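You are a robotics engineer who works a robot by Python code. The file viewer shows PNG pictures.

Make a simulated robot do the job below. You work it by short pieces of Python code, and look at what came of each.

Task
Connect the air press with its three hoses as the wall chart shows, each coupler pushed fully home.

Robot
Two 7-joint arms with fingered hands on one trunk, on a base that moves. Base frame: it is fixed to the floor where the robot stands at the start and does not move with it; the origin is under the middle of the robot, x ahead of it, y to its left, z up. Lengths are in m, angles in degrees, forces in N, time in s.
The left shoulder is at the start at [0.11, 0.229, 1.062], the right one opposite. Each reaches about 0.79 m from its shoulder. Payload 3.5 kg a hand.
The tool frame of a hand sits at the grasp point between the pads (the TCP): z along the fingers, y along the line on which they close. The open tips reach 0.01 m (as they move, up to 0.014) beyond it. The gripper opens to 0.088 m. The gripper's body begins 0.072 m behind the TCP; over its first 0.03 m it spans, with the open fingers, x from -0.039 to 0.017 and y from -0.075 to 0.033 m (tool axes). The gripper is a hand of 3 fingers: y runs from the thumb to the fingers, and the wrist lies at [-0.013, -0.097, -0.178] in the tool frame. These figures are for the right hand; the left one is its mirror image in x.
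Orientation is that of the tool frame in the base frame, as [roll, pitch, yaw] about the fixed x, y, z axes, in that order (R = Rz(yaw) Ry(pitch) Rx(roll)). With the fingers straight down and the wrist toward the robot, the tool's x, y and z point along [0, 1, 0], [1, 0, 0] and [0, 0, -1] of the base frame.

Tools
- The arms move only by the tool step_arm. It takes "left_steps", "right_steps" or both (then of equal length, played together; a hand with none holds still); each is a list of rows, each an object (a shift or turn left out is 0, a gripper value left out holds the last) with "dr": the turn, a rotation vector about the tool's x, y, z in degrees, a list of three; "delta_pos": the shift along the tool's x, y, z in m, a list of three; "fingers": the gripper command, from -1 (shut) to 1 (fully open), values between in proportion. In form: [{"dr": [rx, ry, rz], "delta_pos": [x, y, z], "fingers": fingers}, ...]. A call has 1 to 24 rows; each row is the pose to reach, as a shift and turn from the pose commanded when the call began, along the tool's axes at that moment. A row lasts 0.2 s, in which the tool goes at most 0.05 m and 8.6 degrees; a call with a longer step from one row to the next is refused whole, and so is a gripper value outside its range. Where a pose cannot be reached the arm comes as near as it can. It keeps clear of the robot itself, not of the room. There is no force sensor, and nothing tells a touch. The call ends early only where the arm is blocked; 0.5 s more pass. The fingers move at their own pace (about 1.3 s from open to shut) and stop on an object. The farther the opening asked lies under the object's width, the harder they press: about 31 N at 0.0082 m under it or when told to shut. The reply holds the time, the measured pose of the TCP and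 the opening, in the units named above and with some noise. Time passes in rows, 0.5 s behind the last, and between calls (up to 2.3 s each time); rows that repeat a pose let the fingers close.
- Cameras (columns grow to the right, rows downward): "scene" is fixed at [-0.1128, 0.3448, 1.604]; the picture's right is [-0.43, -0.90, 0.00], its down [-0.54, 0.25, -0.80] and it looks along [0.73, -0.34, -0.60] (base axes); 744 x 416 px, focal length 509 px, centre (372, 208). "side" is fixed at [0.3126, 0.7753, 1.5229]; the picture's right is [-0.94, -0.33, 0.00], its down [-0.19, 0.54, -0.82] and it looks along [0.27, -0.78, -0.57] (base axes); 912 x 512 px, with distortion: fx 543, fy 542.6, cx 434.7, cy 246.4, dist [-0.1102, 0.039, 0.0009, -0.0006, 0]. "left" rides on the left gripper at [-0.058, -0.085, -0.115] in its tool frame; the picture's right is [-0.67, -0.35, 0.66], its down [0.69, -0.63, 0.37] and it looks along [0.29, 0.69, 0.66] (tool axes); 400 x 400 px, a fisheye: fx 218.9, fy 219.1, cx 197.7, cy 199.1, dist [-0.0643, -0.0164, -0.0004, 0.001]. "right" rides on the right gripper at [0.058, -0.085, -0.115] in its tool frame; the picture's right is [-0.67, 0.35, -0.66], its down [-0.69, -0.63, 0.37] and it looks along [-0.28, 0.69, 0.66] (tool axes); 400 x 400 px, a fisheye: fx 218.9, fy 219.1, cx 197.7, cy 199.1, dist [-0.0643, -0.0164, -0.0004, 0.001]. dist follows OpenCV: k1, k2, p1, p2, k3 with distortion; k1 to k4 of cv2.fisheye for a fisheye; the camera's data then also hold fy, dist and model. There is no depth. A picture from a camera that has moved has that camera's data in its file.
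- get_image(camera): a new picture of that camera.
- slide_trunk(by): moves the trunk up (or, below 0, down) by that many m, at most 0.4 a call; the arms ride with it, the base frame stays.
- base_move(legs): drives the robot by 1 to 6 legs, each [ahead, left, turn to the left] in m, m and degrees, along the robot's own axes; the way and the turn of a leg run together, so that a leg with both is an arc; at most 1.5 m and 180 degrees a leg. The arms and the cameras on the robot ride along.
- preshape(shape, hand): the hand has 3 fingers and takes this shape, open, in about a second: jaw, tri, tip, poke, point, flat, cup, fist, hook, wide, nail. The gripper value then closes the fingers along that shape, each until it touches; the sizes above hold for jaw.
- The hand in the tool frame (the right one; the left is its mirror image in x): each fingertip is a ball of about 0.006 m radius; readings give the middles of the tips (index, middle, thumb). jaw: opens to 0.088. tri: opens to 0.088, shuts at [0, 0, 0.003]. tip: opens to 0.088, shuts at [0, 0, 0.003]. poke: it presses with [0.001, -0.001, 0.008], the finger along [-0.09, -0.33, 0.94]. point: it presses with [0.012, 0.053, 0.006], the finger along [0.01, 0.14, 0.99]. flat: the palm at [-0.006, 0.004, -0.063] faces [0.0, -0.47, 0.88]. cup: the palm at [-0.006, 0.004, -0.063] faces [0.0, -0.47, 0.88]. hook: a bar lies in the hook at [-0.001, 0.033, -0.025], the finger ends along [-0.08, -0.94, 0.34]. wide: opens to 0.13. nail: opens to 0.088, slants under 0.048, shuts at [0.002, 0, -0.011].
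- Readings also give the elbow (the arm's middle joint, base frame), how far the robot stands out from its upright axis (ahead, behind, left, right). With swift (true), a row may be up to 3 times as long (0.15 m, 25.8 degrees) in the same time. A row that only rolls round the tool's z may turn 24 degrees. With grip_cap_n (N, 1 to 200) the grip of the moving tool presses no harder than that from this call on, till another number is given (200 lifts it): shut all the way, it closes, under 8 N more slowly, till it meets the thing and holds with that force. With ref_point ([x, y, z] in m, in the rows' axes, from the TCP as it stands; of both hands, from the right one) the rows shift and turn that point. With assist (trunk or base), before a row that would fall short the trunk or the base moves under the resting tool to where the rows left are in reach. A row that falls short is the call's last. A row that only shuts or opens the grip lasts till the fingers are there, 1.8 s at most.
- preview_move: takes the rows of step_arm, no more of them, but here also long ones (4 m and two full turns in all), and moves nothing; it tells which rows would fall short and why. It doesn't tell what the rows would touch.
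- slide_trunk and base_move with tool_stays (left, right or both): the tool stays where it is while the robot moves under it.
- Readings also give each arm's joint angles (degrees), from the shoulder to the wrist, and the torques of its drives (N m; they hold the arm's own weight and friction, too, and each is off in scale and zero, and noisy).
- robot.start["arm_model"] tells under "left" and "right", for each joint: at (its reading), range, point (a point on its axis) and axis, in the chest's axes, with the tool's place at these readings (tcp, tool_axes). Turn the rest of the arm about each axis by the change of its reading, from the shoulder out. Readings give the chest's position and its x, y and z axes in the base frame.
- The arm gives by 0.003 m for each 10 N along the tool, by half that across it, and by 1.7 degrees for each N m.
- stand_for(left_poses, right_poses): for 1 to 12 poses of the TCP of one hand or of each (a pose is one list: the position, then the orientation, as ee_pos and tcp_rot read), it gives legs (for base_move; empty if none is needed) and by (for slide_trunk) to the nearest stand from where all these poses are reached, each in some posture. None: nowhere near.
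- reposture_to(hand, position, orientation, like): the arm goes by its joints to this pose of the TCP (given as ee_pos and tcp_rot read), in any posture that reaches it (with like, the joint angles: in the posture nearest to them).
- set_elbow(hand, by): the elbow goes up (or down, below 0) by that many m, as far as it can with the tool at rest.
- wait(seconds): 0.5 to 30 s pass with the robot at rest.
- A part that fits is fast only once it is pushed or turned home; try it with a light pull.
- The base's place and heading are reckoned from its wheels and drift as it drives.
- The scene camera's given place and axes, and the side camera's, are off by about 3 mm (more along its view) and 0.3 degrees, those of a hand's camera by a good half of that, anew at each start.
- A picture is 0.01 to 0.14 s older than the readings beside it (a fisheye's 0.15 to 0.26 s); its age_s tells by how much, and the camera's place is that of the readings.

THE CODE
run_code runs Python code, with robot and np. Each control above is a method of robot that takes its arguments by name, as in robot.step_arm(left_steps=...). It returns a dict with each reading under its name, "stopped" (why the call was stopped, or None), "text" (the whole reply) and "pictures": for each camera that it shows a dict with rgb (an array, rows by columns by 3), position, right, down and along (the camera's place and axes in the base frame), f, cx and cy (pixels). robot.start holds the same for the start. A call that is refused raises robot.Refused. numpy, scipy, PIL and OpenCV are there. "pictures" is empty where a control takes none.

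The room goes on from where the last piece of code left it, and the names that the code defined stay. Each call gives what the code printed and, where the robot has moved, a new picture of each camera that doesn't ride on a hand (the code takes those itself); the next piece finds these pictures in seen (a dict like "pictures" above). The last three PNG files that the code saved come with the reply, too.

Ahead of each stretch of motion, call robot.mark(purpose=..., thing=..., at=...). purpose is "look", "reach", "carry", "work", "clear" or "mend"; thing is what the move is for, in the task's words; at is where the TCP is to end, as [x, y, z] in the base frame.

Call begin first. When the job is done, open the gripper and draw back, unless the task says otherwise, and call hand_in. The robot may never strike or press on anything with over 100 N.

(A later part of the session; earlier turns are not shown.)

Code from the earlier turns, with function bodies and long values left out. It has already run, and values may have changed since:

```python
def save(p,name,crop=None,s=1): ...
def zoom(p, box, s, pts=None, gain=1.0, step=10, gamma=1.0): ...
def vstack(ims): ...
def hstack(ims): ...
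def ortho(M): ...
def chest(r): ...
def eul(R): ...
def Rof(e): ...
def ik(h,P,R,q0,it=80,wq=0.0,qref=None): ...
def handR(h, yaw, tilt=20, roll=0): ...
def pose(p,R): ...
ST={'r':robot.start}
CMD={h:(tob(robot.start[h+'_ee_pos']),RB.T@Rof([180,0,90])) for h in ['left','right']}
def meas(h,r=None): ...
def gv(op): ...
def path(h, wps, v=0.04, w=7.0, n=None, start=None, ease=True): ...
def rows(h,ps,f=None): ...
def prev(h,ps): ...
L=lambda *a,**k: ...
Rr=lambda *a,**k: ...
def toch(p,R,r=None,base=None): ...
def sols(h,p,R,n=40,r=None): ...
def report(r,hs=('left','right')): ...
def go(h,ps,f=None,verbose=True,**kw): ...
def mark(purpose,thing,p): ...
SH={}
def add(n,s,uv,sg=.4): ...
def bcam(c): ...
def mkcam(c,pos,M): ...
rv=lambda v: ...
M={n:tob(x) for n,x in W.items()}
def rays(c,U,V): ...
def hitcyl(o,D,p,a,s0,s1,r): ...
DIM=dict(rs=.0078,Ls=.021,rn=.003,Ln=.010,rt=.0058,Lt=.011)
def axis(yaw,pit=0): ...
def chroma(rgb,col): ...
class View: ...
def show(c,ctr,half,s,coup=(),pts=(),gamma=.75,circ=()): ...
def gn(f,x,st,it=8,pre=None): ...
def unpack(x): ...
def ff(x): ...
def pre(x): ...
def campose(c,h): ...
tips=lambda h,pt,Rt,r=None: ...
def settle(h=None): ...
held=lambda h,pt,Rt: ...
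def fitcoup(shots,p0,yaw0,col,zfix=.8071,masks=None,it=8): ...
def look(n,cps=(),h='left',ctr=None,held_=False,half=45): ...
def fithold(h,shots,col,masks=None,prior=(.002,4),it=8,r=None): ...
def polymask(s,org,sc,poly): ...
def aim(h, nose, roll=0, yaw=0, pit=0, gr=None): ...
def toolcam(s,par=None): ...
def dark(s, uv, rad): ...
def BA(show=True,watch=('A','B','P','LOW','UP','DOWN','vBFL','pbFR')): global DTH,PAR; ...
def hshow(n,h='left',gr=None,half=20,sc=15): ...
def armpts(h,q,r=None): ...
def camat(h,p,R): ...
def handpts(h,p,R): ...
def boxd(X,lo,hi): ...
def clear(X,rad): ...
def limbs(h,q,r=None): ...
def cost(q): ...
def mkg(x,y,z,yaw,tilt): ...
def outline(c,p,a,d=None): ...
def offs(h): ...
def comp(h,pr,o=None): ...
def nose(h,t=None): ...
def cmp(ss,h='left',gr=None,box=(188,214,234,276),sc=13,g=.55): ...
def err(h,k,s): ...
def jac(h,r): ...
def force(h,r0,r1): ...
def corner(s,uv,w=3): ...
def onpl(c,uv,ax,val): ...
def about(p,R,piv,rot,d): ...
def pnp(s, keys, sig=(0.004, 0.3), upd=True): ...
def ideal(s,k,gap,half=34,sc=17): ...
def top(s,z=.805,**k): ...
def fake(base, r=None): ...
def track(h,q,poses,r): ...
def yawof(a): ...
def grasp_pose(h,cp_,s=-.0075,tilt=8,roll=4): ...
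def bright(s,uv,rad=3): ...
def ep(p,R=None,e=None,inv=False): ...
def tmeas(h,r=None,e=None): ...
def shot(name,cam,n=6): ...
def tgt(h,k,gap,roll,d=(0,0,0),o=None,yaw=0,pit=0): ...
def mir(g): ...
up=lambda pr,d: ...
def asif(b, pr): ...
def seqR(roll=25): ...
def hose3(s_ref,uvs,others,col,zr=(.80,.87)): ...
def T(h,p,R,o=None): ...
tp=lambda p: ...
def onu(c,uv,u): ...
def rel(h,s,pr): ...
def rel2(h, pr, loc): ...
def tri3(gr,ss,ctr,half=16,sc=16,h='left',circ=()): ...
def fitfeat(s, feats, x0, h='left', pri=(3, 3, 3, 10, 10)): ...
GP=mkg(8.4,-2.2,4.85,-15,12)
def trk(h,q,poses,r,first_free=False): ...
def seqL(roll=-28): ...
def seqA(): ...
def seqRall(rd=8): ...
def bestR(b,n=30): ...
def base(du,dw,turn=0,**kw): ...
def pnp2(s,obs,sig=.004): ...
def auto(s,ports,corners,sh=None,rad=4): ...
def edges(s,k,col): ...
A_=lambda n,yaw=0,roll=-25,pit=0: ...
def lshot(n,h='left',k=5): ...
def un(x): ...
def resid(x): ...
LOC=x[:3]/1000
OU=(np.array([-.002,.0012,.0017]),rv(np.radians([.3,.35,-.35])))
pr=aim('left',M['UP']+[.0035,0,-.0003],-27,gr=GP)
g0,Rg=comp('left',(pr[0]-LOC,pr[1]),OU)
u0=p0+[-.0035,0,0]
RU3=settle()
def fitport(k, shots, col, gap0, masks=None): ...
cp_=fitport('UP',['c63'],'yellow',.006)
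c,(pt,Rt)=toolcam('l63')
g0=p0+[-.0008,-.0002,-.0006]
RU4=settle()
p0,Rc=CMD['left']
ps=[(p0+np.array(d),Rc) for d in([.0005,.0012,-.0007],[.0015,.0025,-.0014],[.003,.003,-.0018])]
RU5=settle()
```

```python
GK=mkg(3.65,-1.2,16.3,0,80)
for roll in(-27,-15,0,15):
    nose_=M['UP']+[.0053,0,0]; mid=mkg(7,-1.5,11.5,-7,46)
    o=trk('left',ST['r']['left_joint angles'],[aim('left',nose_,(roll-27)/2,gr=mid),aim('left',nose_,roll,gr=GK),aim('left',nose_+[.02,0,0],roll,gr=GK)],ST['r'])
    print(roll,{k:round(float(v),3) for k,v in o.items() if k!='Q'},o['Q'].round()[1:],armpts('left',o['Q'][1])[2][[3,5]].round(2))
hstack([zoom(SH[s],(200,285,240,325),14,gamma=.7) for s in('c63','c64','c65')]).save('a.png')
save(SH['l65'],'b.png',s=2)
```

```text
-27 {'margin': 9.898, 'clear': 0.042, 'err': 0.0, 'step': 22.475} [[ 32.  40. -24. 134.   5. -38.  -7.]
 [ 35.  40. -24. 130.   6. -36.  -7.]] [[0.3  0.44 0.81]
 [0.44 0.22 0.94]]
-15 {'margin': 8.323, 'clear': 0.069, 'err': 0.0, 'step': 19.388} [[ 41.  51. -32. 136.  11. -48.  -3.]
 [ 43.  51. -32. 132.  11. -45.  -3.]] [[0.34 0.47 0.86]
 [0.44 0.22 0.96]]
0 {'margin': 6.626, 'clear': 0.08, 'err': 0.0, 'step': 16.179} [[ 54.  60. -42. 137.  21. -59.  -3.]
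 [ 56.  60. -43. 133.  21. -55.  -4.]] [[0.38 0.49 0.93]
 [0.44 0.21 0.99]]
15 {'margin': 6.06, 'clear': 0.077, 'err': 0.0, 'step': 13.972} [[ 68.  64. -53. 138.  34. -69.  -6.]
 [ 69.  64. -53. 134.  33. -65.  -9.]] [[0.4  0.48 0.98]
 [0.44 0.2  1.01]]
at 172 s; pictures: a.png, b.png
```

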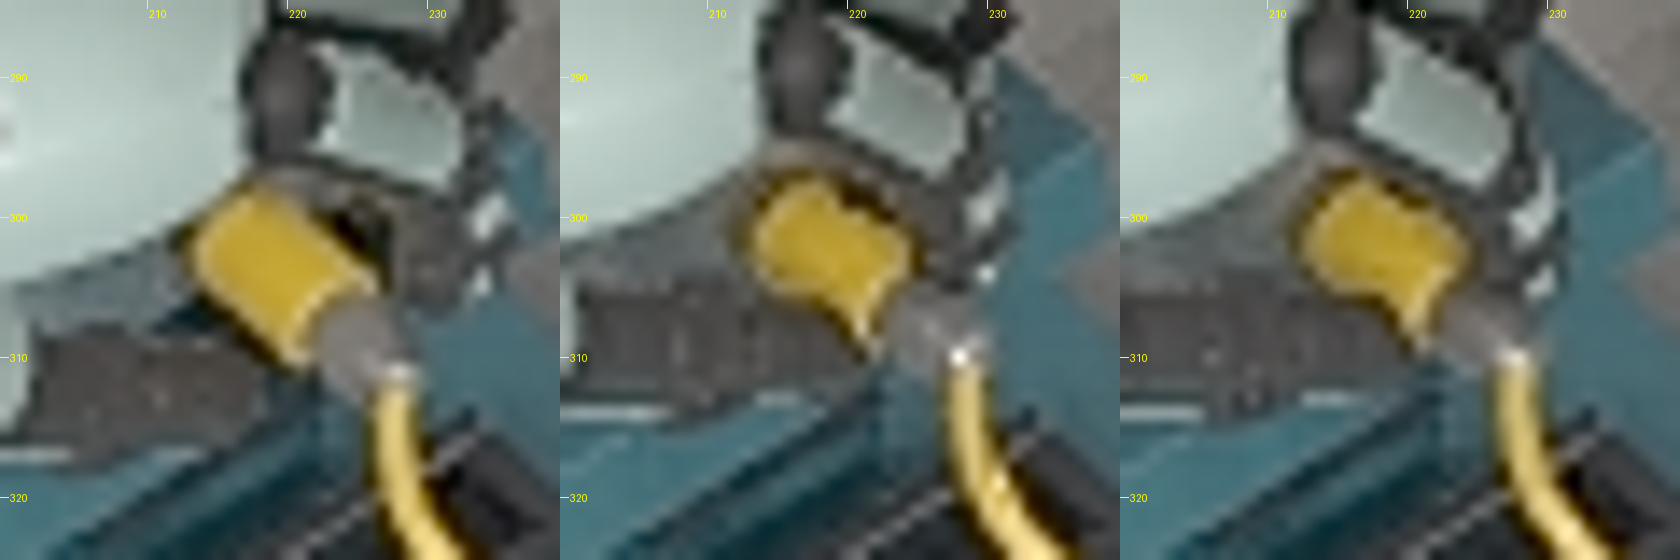

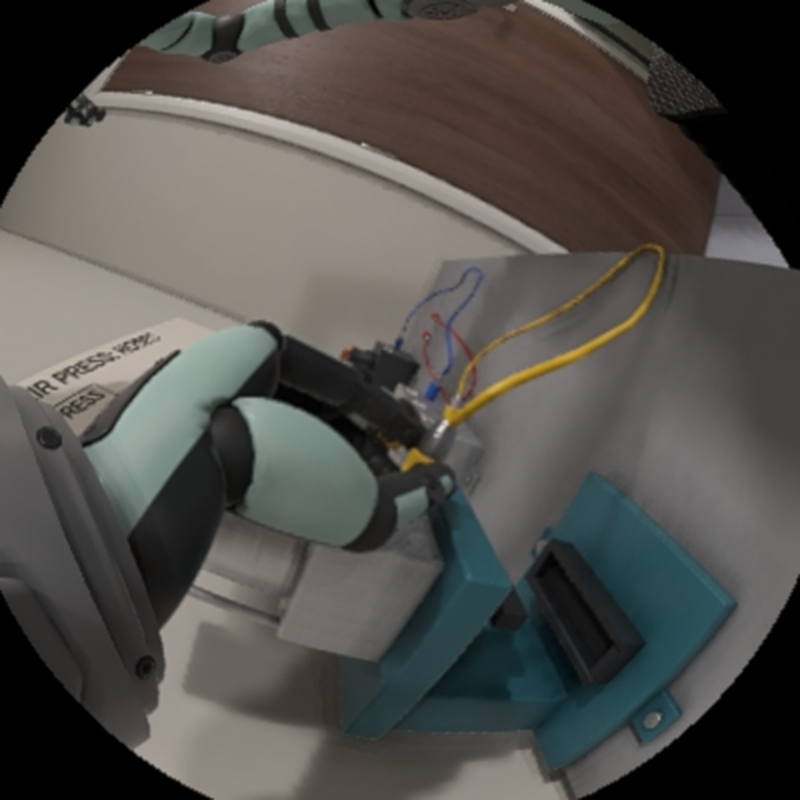

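```python
p0,Rc=CMD['left']; ROLLK=-10
C_=lambda pr:comp('left',(pr[0]-LOC,pr[1]),OU)
nose_=M['UP']+[.0055,0,0]; pr=aim('left',nose_,ROLLK,gr=GK)
mark('mend','yellow coupler in UP: take it from behind for a firmer push',pr[0])
u0=p0+[-.009,-.0035,.003]
ps=[((p0+u0)/2,Rc),(u0,Rc),(u0,Rc)]+path('left',[C_(aim('left',nose_,-20,gr=mid)),C_(pr)],w=8,start=(u0,Rc)); print(len(ps))
r=go('left',ps,[-1,-1]+[gv(.026)]*(len(ps)-2)); RU6=settle(); report(RU6,['left'])
lshot('66',k=8); print((toolcam('l66')[1][0]-pr[0])*1000)
c,(pt,Rt)=toolcam('l66')
hstack([ideal('l66','UP',.004,40,8),ideal('c66','UP',.004,20,16),ideal('s66','UP',.004,20,16)]).save('b.png')
save(SH['l66'],'a.png',s=2)
```

```text
14
left t 176.4 tcp [0.6101 0.1135 0.9423] err mm [-1.8  1.6  2.5] rot err [ 0.2  0.3 -0.3] open 0.0252 
  q [44.2, 53.2, -33.8, 138.0, 15.0, -53.8, -4.0] elbow [0.355 0.478 0.876] tq [7.0, 4.04, 4.58, 1.83, -0.39, 0.25, 0.03] 
  tips [[-0.005, 0.0192, 0.0029], [0.009, 0.0197, 0.0024], [-0.0002, -0.0186, 0.0035]]
left t 176.9 tcp [0.6106 0.1133 0.9428] err mm [-1.4  1.4  3. ] rot err [-0.1  0.1 -0.2] open 0.0252 
  q [43.9, 52.9, -33.7, 137.8, 14.3, -53.2, -3.9] elbow [0.358 0.476 0.877] tq [6.74, 3.97, 4.84, 1.96, -0.46, 0.35, 0.0] 
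  tips [[-0.005, 0.0192, 0.0029], [0.009, 0.0197, 0.0024], [-0.0002, -0.0186, 0.0035]]
[0.5876 0.1758 1.2531]
origin (176, 208) scale 8
origin (201, 286) scale 16
origin (366, 367) scale 16
at 177 s; pictures: scene, side, b.png, a.png
```

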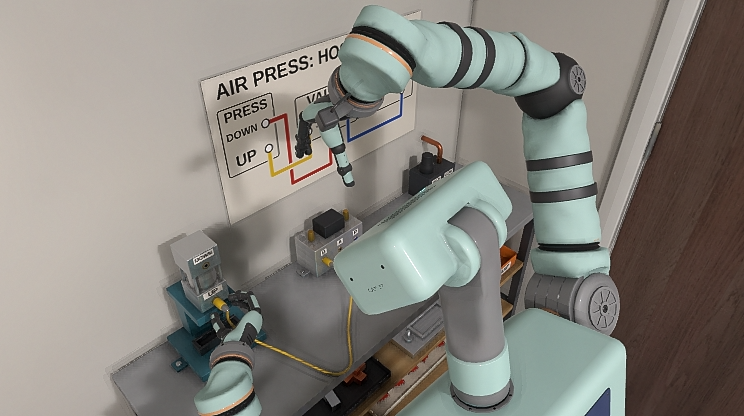

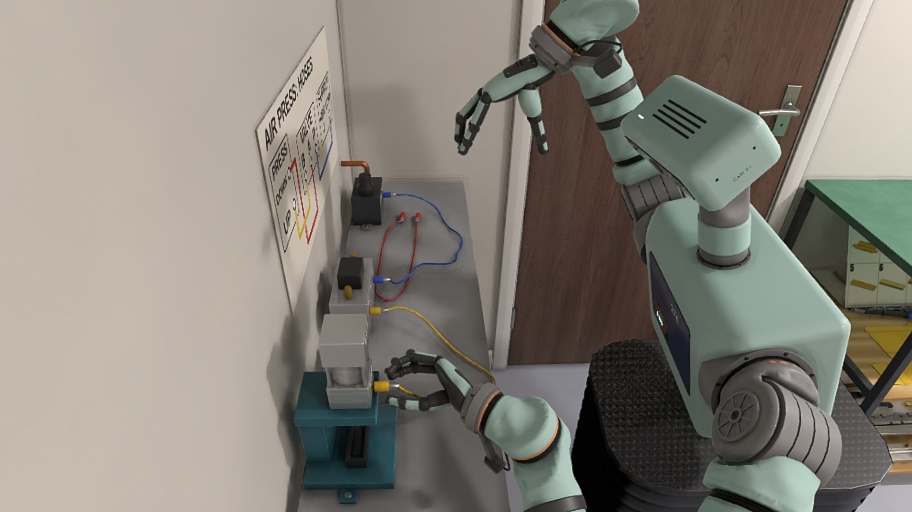

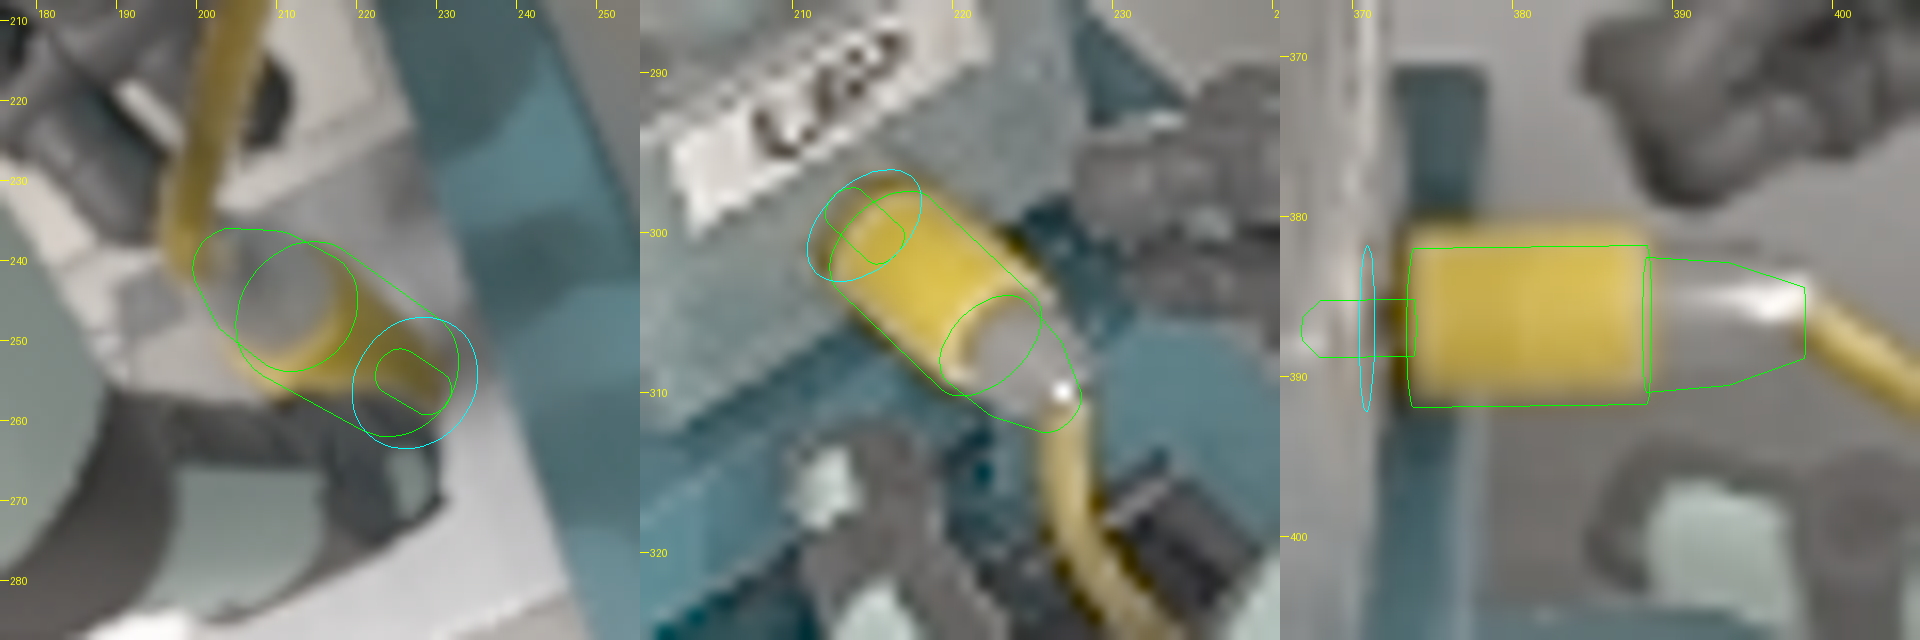

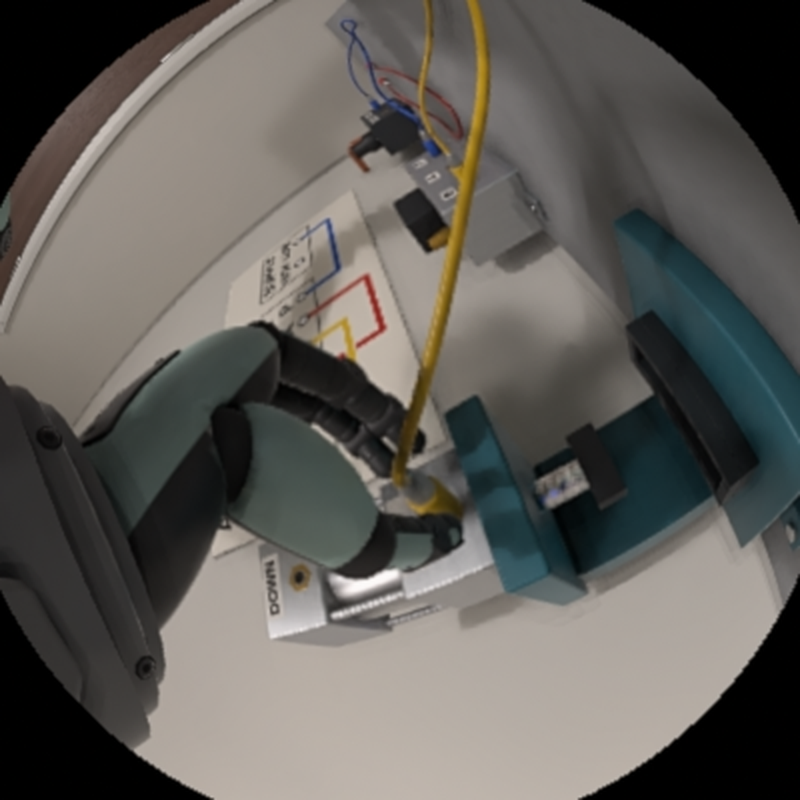

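```python
import inspect
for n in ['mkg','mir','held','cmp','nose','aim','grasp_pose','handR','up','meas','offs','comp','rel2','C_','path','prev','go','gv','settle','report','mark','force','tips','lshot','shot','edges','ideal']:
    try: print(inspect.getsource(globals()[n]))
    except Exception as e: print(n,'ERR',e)
print(CMD, LOC)
```

```text
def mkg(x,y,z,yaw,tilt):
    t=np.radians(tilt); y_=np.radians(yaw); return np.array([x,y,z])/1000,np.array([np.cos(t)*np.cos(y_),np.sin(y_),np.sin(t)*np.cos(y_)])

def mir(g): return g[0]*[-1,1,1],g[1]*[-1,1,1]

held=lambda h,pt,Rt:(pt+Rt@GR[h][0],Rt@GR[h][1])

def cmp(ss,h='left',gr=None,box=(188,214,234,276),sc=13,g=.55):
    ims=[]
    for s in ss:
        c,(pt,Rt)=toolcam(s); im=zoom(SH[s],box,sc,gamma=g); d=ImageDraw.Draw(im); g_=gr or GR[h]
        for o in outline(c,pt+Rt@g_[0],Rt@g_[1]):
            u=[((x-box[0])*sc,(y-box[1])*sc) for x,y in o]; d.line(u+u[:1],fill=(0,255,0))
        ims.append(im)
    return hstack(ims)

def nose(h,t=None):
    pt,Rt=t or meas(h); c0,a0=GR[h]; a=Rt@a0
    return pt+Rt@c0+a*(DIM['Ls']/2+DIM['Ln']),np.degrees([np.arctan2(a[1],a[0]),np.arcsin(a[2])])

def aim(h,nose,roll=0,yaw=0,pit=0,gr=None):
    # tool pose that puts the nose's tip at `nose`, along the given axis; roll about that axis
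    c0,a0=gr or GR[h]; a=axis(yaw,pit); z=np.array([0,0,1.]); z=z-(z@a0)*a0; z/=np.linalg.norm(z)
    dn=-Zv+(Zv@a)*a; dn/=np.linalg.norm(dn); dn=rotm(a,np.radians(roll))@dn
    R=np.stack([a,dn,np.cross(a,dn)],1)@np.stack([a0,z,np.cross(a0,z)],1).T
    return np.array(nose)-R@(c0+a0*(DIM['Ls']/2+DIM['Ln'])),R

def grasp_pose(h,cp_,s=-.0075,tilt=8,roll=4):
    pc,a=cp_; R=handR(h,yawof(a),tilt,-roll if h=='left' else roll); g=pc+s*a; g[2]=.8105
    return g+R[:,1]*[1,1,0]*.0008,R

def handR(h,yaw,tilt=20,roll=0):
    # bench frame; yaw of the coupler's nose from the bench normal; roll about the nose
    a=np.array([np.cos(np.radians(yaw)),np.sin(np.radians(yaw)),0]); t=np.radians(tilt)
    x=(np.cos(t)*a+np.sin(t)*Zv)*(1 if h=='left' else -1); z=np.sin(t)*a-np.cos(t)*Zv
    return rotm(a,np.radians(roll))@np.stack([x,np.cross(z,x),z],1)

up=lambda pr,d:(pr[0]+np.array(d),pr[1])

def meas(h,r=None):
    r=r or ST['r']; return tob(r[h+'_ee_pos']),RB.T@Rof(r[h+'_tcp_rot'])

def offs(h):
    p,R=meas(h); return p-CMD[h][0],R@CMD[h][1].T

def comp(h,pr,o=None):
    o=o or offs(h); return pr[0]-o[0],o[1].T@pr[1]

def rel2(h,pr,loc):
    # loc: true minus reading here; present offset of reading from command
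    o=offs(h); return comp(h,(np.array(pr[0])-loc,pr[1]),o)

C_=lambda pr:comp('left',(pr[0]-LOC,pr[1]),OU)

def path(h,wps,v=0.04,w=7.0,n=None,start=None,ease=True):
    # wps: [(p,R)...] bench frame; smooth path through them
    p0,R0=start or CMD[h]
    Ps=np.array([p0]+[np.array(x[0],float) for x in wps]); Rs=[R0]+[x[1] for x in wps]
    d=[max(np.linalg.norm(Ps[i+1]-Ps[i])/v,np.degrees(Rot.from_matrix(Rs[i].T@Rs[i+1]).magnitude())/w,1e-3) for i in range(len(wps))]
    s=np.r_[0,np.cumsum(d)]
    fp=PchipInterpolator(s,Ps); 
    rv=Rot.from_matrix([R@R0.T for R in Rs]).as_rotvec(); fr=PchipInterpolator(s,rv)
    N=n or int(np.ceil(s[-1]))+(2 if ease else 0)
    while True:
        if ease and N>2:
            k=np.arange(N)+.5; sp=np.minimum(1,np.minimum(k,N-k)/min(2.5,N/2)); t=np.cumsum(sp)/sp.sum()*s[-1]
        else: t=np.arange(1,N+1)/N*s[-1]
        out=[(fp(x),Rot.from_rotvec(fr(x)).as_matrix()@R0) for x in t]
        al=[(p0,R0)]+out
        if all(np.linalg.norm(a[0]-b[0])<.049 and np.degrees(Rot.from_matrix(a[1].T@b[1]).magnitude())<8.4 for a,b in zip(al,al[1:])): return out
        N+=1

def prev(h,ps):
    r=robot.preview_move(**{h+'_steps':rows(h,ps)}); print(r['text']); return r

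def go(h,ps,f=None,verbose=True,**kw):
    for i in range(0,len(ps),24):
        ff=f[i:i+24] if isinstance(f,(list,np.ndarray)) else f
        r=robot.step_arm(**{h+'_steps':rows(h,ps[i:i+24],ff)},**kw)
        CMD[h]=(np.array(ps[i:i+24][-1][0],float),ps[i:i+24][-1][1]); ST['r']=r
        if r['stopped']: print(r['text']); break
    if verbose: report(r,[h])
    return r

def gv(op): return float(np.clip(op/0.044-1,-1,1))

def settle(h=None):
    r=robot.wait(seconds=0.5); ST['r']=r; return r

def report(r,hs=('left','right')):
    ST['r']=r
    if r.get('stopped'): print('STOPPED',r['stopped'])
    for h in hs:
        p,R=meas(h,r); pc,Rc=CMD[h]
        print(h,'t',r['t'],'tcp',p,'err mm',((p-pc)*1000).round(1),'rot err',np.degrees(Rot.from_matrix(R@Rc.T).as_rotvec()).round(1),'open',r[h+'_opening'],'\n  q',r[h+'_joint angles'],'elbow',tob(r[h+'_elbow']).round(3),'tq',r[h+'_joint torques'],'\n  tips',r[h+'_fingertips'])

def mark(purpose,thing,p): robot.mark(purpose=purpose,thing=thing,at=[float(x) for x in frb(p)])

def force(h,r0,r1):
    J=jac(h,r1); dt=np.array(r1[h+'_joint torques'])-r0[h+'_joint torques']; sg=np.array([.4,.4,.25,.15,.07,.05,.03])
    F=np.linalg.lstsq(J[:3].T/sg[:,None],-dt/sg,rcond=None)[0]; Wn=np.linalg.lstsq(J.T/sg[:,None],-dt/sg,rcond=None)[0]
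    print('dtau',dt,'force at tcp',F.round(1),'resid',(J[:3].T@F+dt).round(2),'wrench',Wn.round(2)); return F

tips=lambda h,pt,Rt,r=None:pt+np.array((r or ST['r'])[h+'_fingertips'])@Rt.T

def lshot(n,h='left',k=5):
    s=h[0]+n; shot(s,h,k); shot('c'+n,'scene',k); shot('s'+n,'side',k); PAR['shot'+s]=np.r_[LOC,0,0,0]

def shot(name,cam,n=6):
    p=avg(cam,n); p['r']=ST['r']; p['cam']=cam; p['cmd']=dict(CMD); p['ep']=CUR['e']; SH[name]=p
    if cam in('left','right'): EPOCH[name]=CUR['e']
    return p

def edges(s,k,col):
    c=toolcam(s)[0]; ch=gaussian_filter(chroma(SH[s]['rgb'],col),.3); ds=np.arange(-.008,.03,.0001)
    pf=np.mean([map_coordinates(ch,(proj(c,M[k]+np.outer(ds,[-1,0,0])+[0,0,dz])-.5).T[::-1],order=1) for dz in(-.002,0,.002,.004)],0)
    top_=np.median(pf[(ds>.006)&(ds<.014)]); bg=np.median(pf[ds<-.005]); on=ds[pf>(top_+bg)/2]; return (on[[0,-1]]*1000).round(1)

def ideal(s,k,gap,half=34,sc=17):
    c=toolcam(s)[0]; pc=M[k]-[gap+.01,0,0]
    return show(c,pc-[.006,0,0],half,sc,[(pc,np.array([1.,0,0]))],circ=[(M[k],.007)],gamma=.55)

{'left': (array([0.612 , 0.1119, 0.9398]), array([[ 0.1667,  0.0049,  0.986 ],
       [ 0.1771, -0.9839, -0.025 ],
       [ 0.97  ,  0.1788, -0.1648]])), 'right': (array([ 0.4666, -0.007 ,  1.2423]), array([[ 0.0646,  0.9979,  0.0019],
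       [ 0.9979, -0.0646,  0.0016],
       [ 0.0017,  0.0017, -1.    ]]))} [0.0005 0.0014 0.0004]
at 177 s; pictures: none, as the robot has not moved
```

```python
report(ST['r'],['left'])
print(tips('left',*meas('left'))+LOC, M['UP'])
lshot('67')
save(hstack([ideal('s67','UP',.004),ideal('c67','UP',.004)]),'a.png')
save(zoom(SH['l67'],(100,130,320,350),4,gamma=.6),'b.png')
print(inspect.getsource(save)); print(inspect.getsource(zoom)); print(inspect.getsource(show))
```

```text
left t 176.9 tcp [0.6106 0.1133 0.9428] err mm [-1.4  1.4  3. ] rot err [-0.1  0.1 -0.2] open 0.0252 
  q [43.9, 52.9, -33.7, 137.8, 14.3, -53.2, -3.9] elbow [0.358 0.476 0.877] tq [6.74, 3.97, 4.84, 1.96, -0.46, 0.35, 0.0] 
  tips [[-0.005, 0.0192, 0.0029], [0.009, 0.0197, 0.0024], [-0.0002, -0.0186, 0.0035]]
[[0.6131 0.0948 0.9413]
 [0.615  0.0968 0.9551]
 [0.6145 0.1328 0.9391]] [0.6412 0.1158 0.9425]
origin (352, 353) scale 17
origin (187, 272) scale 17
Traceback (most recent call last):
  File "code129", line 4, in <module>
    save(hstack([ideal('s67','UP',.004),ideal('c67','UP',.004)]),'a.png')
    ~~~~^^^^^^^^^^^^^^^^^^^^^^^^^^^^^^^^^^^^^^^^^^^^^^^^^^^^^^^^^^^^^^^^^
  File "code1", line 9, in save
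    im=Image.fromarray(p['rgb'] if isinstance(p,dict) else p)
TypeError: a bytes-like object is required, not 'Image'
at 177 s; pictures: none, as the robot has not moved
```

```python
hstack([ideal('s67','UP',.004),ideal('c67','UP',.004)]).save('a.png')
zoom(SH['l67'],(100,130,320,350),4,gamma=.6).save('b.png')
```

```text
origin (352, 353) scale 17
origin (187, 272) scale 17
at 177 s; pictures: b.png
```

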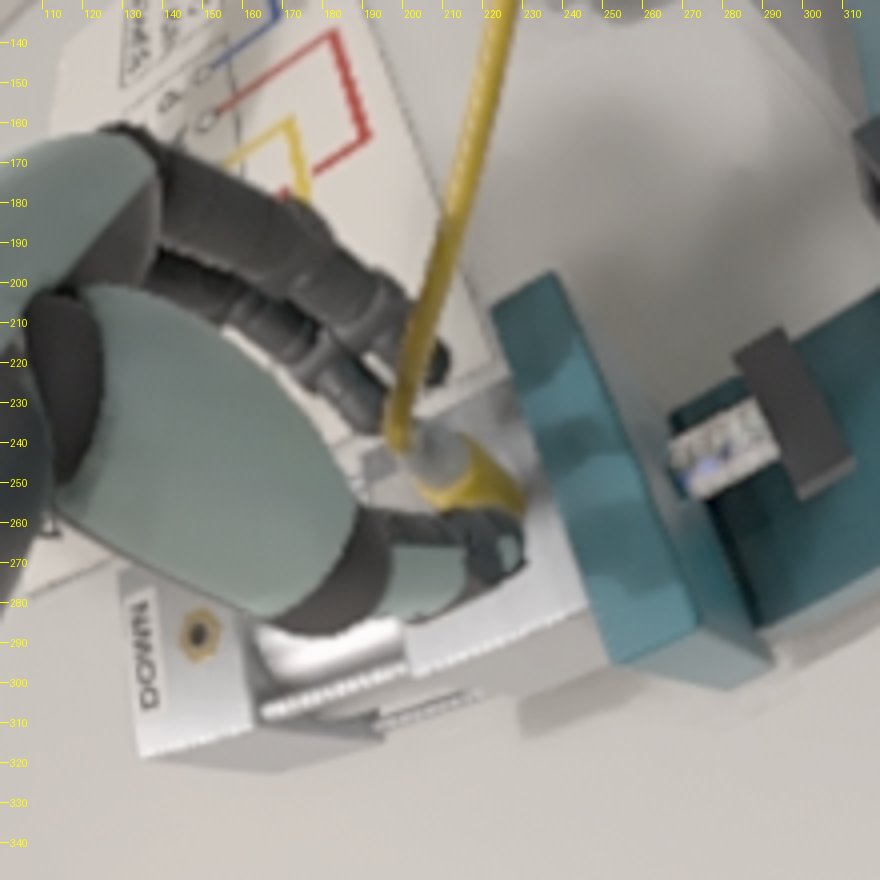

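View a.png

```text
The path a.png is not an absolute path, it should start with `/`. Maybe you meant /a.png?
```

```python
hstack([ideal('s67','UP',.004),ideal('c67','UP',.004)]).save('a2.png')
import os; print(os.getcwd(), os.listdir('.')[:10]); print(DIM)
```

```text
origin (352, 353) scale 17
origin (187, 272) scale 17
/workdir/runs/start0 ['l21.png', 'now.json', '.link', 'a2.png', 'l30.png', '.new', 'a.png', '.mark', 'c.png', 'l20.png']
{'rs': 0.0067, 'Ls': 0.02, 'rn': 0.0024, 'Ln': 0.0095, 'rt': 0.0057, 'Lt': 0.012}
at 177 s; pictures: none, as the robot has not moved
```

```python
hstack([ideal('s67','UP',.004,half=34,sc=12),ideal('c67','UP',.004,half=34,sc=12)]).save('a.png')
```

```text
origin (352, 353) scale 12
origin (187, 272) scale 12
at 177 s; pictures: a.png
```

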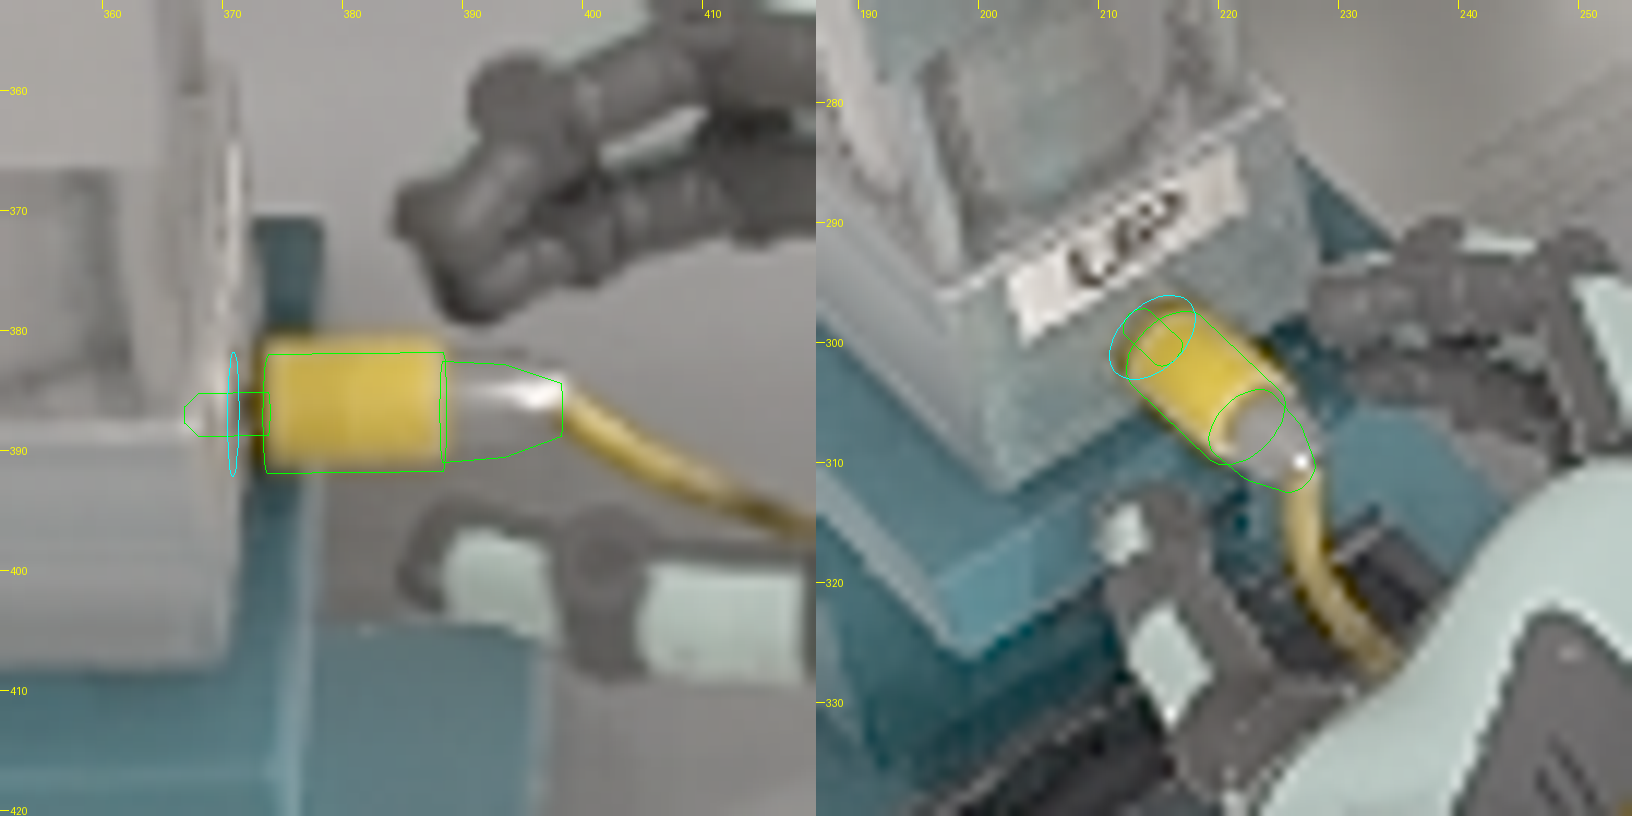

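```python
mark('work','yellow coupler at UP',CMD['left'][0]+[.012,0,0])
r=go('left',[CMD['left']],-1,grip_cap_n=22); RU7=r
force('left',RU6,r)
lshot('68')
hstack([ideal('s68','UP',.004,half=34,sc=12),ideal('c68','UP',.004,half=34,sc=12)]).save('a.png')
zoom(SH['l68'],(160,190,260,300),8,gamma=.6).save('b.png')
```

```text
left t 178.2 tcp [0.6104 0.1134 0.9425] err mm [-1.6  1.5  2.7] rot err [-0.1  0.1 -0.2] open 0.0033 
  q [43.9, 52.9, -33.7, 137.9, 14.3, -53.3, -3.9] elbow [0.354 0.476 0.875] tq [7.17, 4.68, 5.36, 2.12, -0.38, 0.32, 0.01] 
  tips [[-0.0045, 0.0057, 0.0035], [0.0089, 0.0084, 0.0031], [-0.0002, -0.0091, 0.0033]]
dtau [ 0.43  0.71  0.52  0.16  0.08 -0.03  0.01] force at tcp [ 0.7 -0.6 -0.2] resid [ 0.46  0.62  0.43 -0.    0.11  0.    0.02] wrench [ 0.15 -2.58 -2.35 -0.26 -0.51  0.43]
origin (352, 353) scale 12
origin (187, 272) scale 12
at 179 s; pictures: scene, side, a.png, b.png
```

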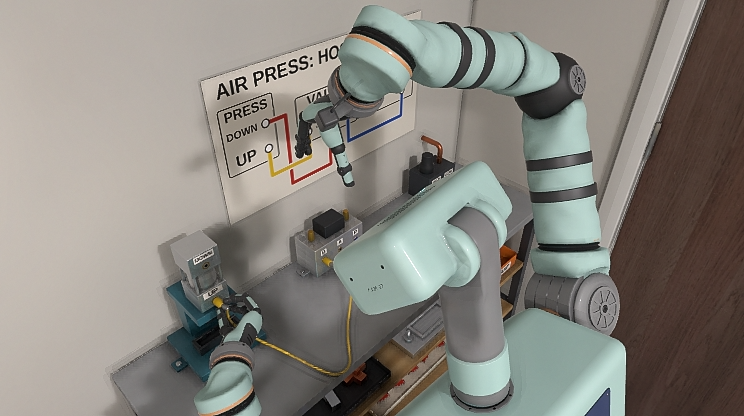

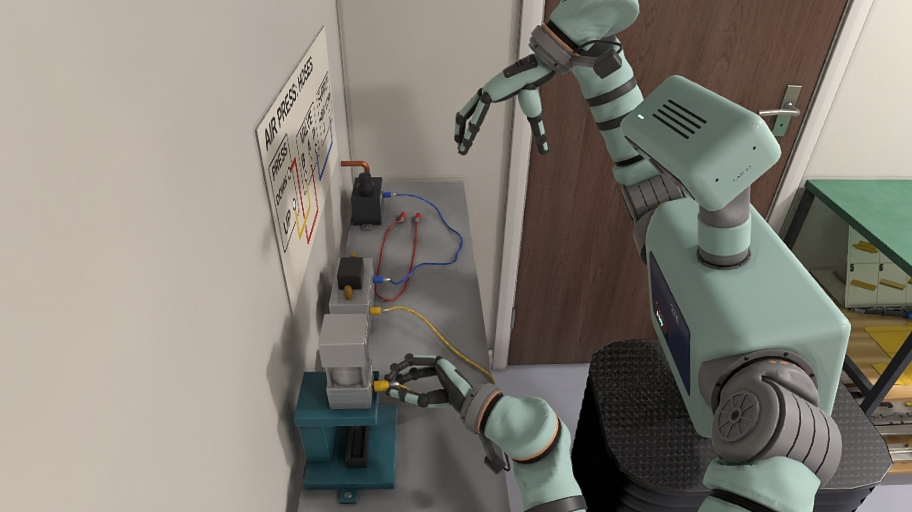

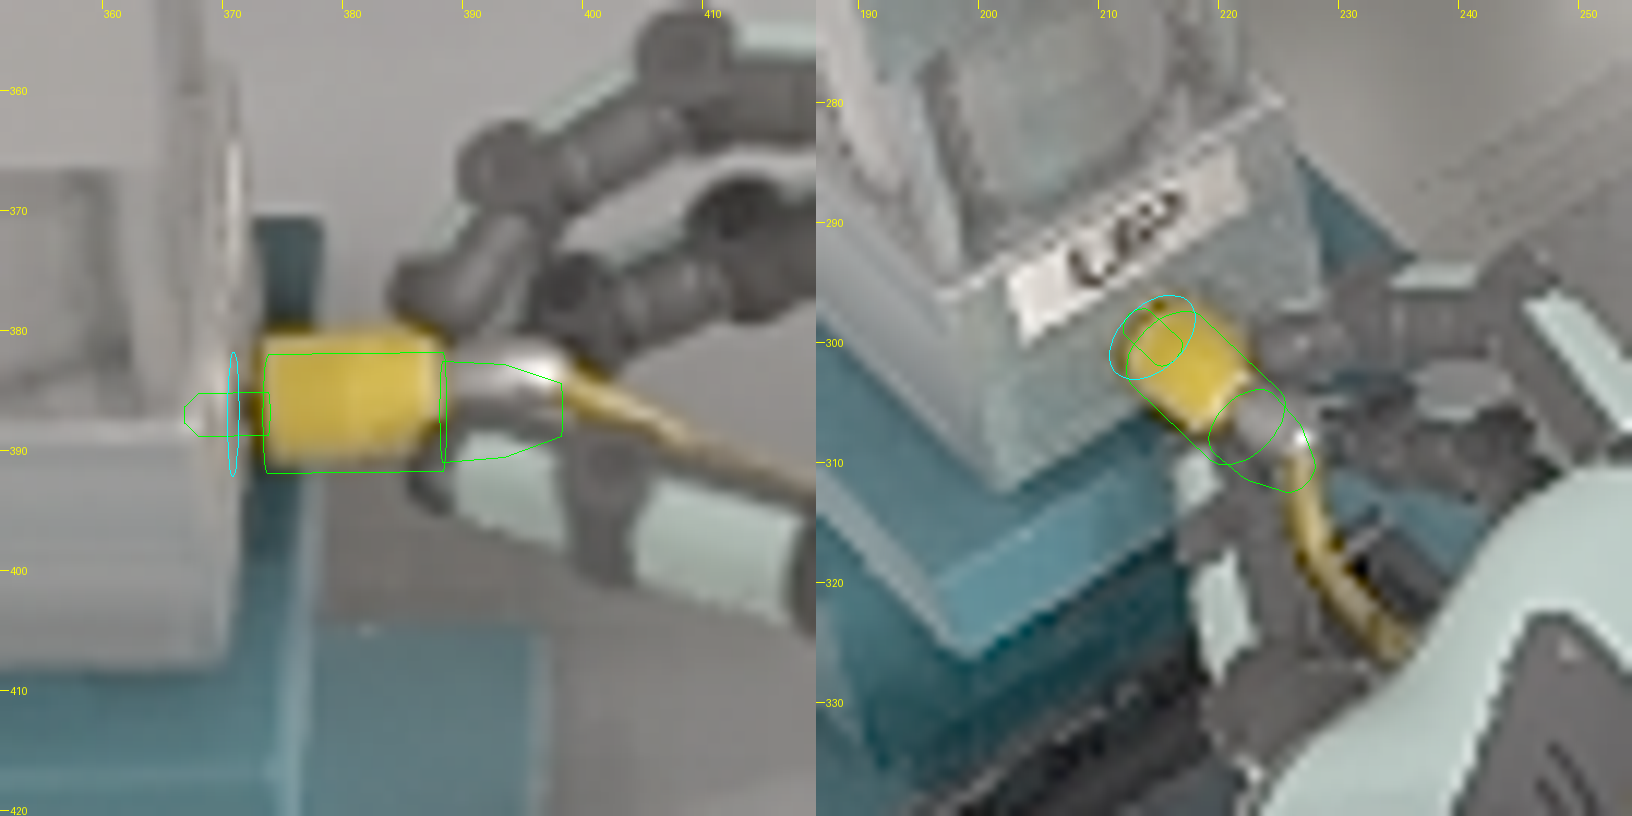

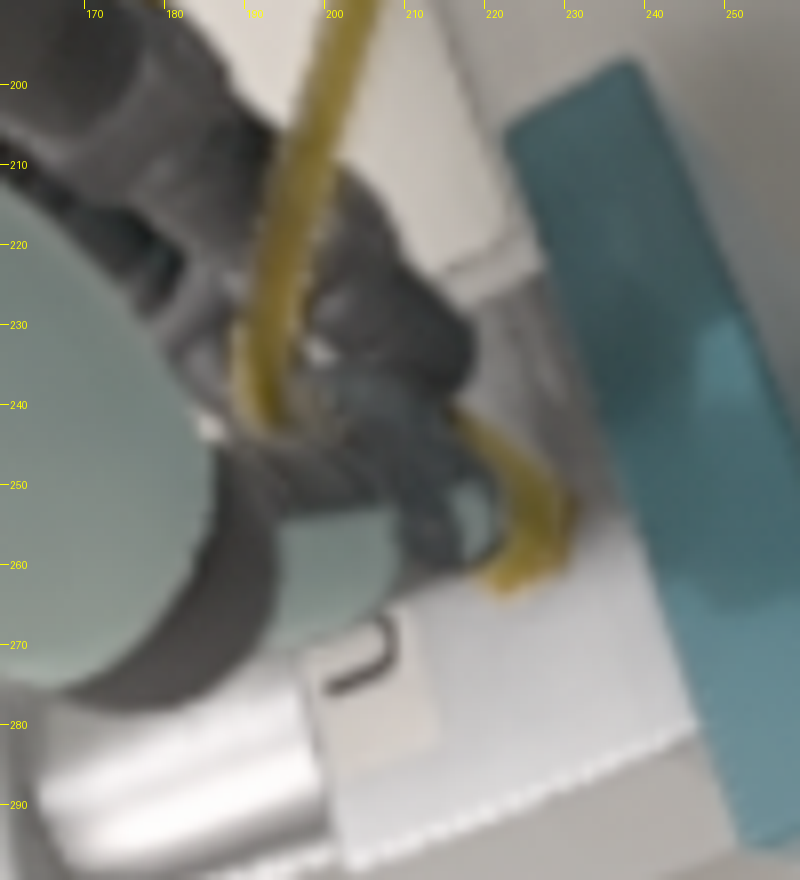

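```python
P0=CMD['left']
ps=[up(P0,d) for d in np.array([[.5,0,-1.5],[2,0,-2.7],[4,0,-2.7],[6,0,-2.7],[8,0,-2.7],[10,0,-2.7],[11,0,-2.7]])/1000]
r=go('left',ps); force('left',RU7,r)
lshot('69')
print(edges('s69','UP','yellow'),edges('s67','UP','yellow'))
hstack([ideal('s69','UP',.000,half=34,sc=12),ideal('c69','UP',.000,half=34,sc=12)]).save('a.png')
zoom(SH['l69'],(160,190,260,300),8,gamma=.6).save('b.png')
```

```text
left t 180.3 tcp [0.6127 0.113  0.9395] err mm [-10.3   1.1   2.4] rot err [-0.2 -0.2 -0.6] open 0.002 
  q [43.9, 52.9, -33.9, 136.4, 13.8, -51.2, -4.4] elbow [0.354 0.476 0.875] tq [9.8, 6.5, 8.93, -3.91, -1.72, -1.37, -0.23] 
  tips [[-0.0057, 0.0002, 0.0022], [0.0104, 0.0099, 0.0029], [0.0003, -0.0061, 0.0022]]
dtau [ 2.63  1.82  3.57 -6.03 -1.34 -1.69 -0.24] force at tcp [-18.9  -0.5  -1.7] resid [ 0.89 -0.14 -0.07  0.05  0.02 -0.04  0.05] wrench [-19.68   2.6   -3.15  -0.21  -0.33  -0.52]
[ 3.3 23.3] [ 3.9 24.2]
origin (349, 353) scale 12
origin (186, 270) scale 12
at 180 s; pictures: scene, side, a.png, b.png
```

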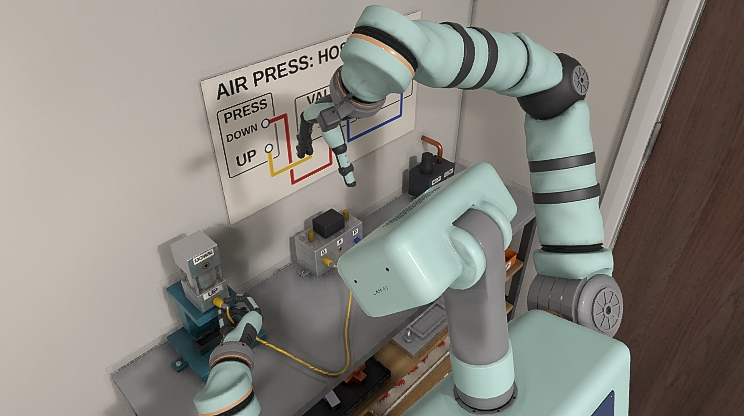

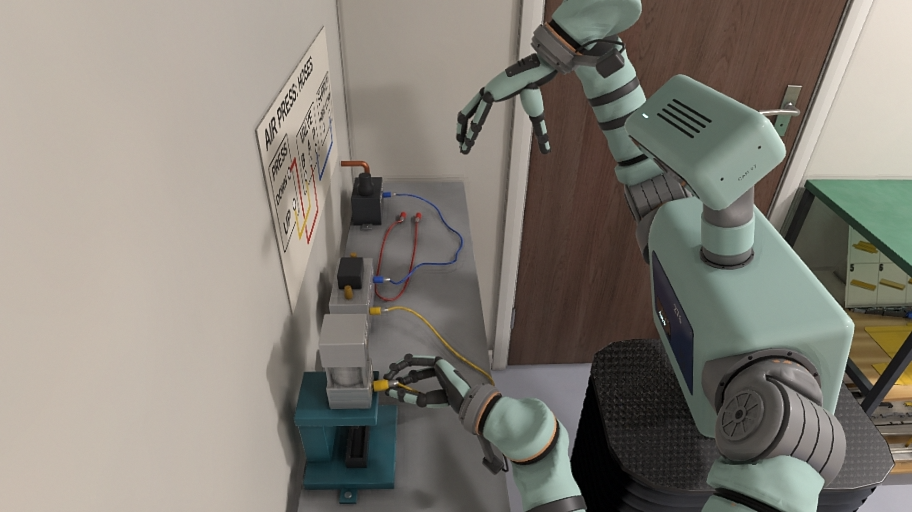

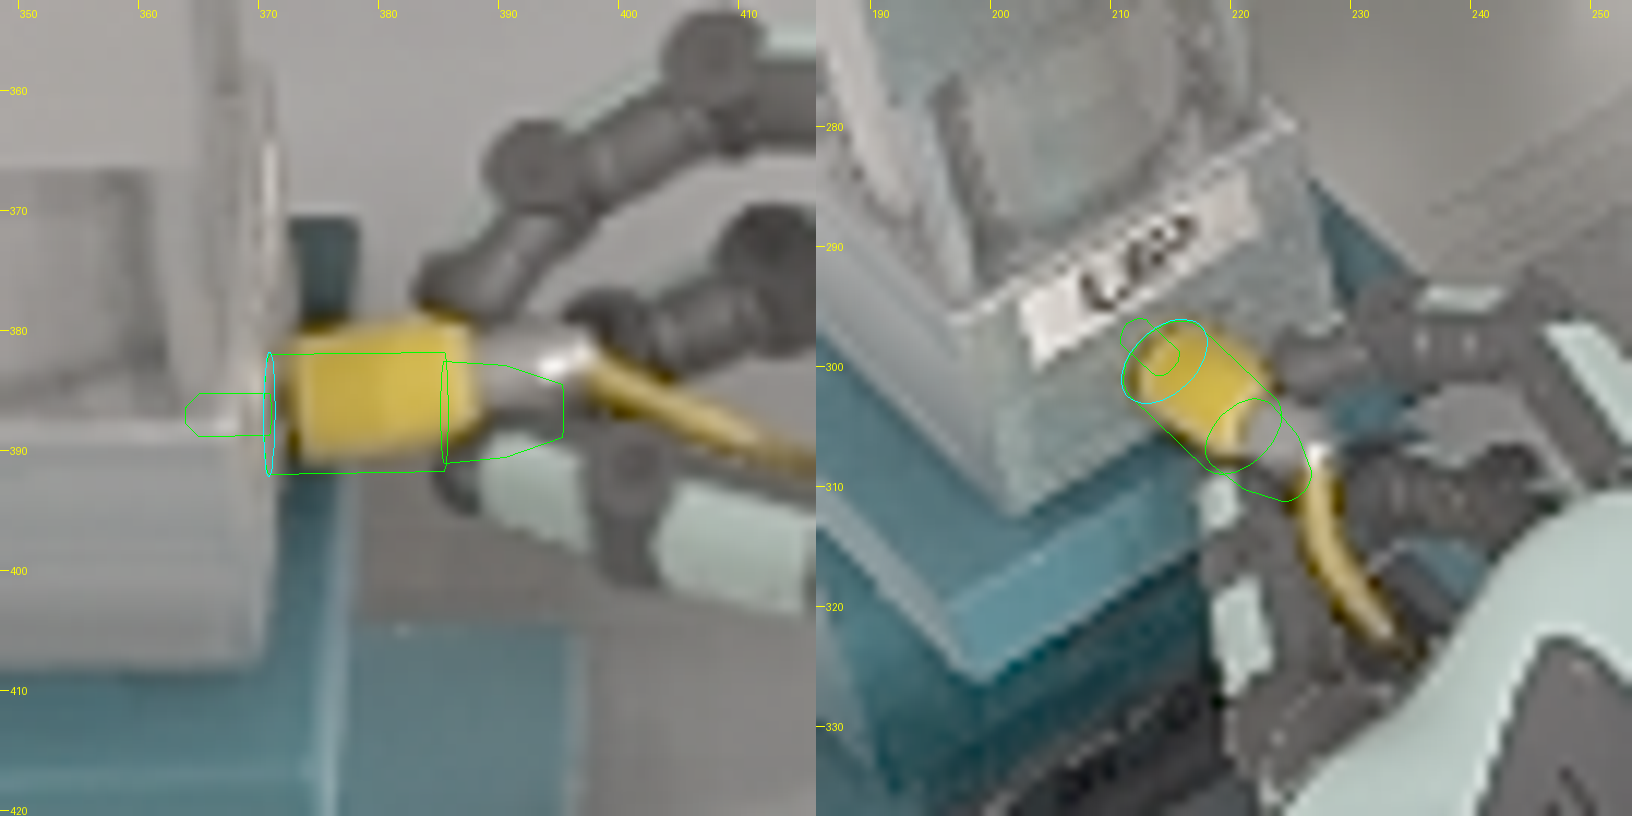

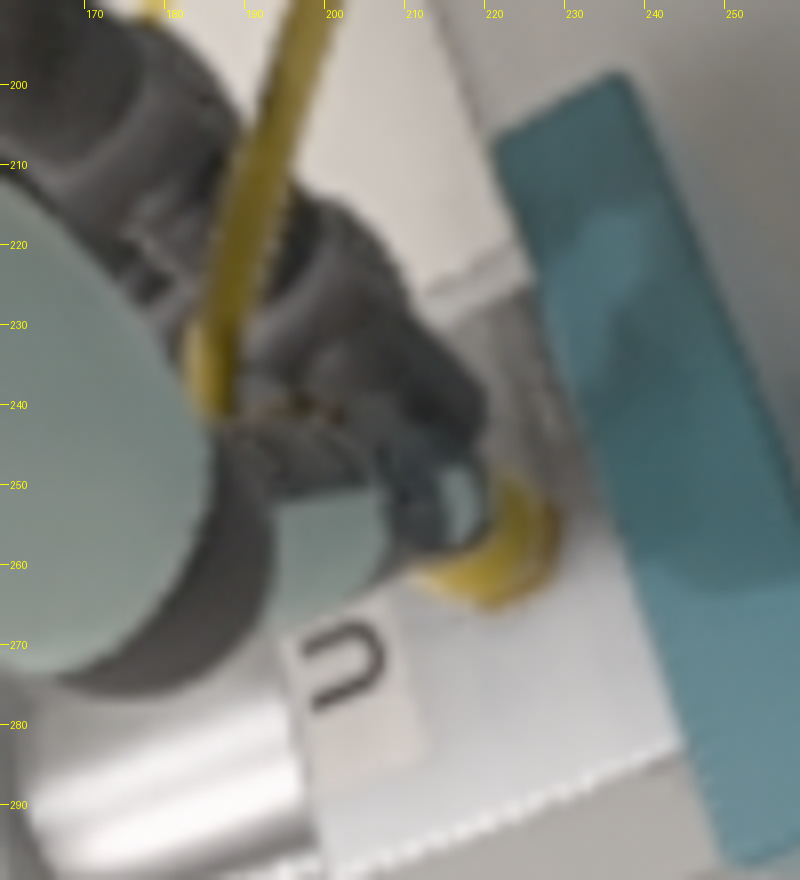

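```python
shot('s70','side',16)
c=toolcam('s70')[0]
ims=[show(c,M[k],22,11,circ=[(M[k],.007)],gamma=.7) for k in('DOWN','UP','A','LOW')]
ims2=[show(c,M[k],22,11,gamma=.7) for k in('DOWN','UP','A','LOW')]
vstack([hstack(ims),hstack(ims2)]).save('a.png')
print(c['position'] if 'position' in c else c.keys())
print([k for k in SH])
```

```text
origin (345, 323) scale 11
origin (349, 365) scale 11
origin (349, 273) scale 11
origin (360, 173) scale 11
origin (345, 323) scale 11
origin (349, 365) scale 11
origin (349, 273) scale 11
origin (360, 173) scale 11
[0.5683 0.6138 1.5239]
['l1', 's1', '0scene', '0side', '0left', '0right', 'l2', 's2', 'l2b', 'l3', 's3', 'c3', 'l4', 's4', 'c4', 'l5', 's5', 'c5', 'l6', 's6', 'c6', 'l7', 's7', 'c7', 'l8', 's8', 'c8', 'r8', 'l9', 'c9', 's9', 'l10', 'c10', 's10', 'r10', 'l11', 'c11', 's11', 'r11', 'l12', 'c12', 's12', 'l13', 'c13', 's13', 'l14', 'c14', 's14', 'l15', 'c15', 's15', 'l16', 'c16', 's16', 'l17', 's17', 'c17', 'l18', 's18', 'c18', 'l19', 's19', 'c19', 'l20', 's20', 'c20', 'r20', '_', 'l21', 'c21', 's21', 'l22', 'c22', 'l23', 'c23', 'l24', 'c24', 'l25', 'c25', 'l26', 'c26', 'l27', 'c27', 's27', 'l28', 'c28', 'l29', 'c29', 'l30', 'c30', 's30', 'r30', 'l31', 'c31', 'l32', 'c32', 'l33', 'c33', 's33', 'l34', 'l35', 'l36', 'l37', 'c37', 's37', 'l38', 'c38', 's38', 'l39', 'c39', 's39', 'l40', 'c40', 's40', 'l41', 'c41', 's41', 'l42', 'c42', 's42', 'l43', 'c43', 's43', 'l44', 'c44', 's44', 'l45', 'c45', 's45', 'l46', 'c46', 's46', 'l47', 'c47', 's47', 'l48', 'c48', 's48', 'l49', 'c49', 's49', 'l50', 'c50', 's50', 'l51', 'c51', 's51', 'l52', 'c52', 's52', 'l53', 'c53', 's53', 'l54', 'c54', 's54', 'l55', 'c55', 's55', 'l56', 'c56', 's56', 'l57', 'c57', 's57', 'l58', 'r58', 'c58', 's58', 'l59', 'l60', 'l61', 'c61', 's61', 'l62', 'c62', 's62',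 'l63', 'c63', 's63', 'l64', 'c64', 's64', 'l65', 'c65', 's65', 'l66', 'c66', 's66', 'l67', 'c67', 's67', 'l68', 'c68', 's68', 'l69', 'c69', 's69', 's70']
at 180 s; pictures: a.png
```

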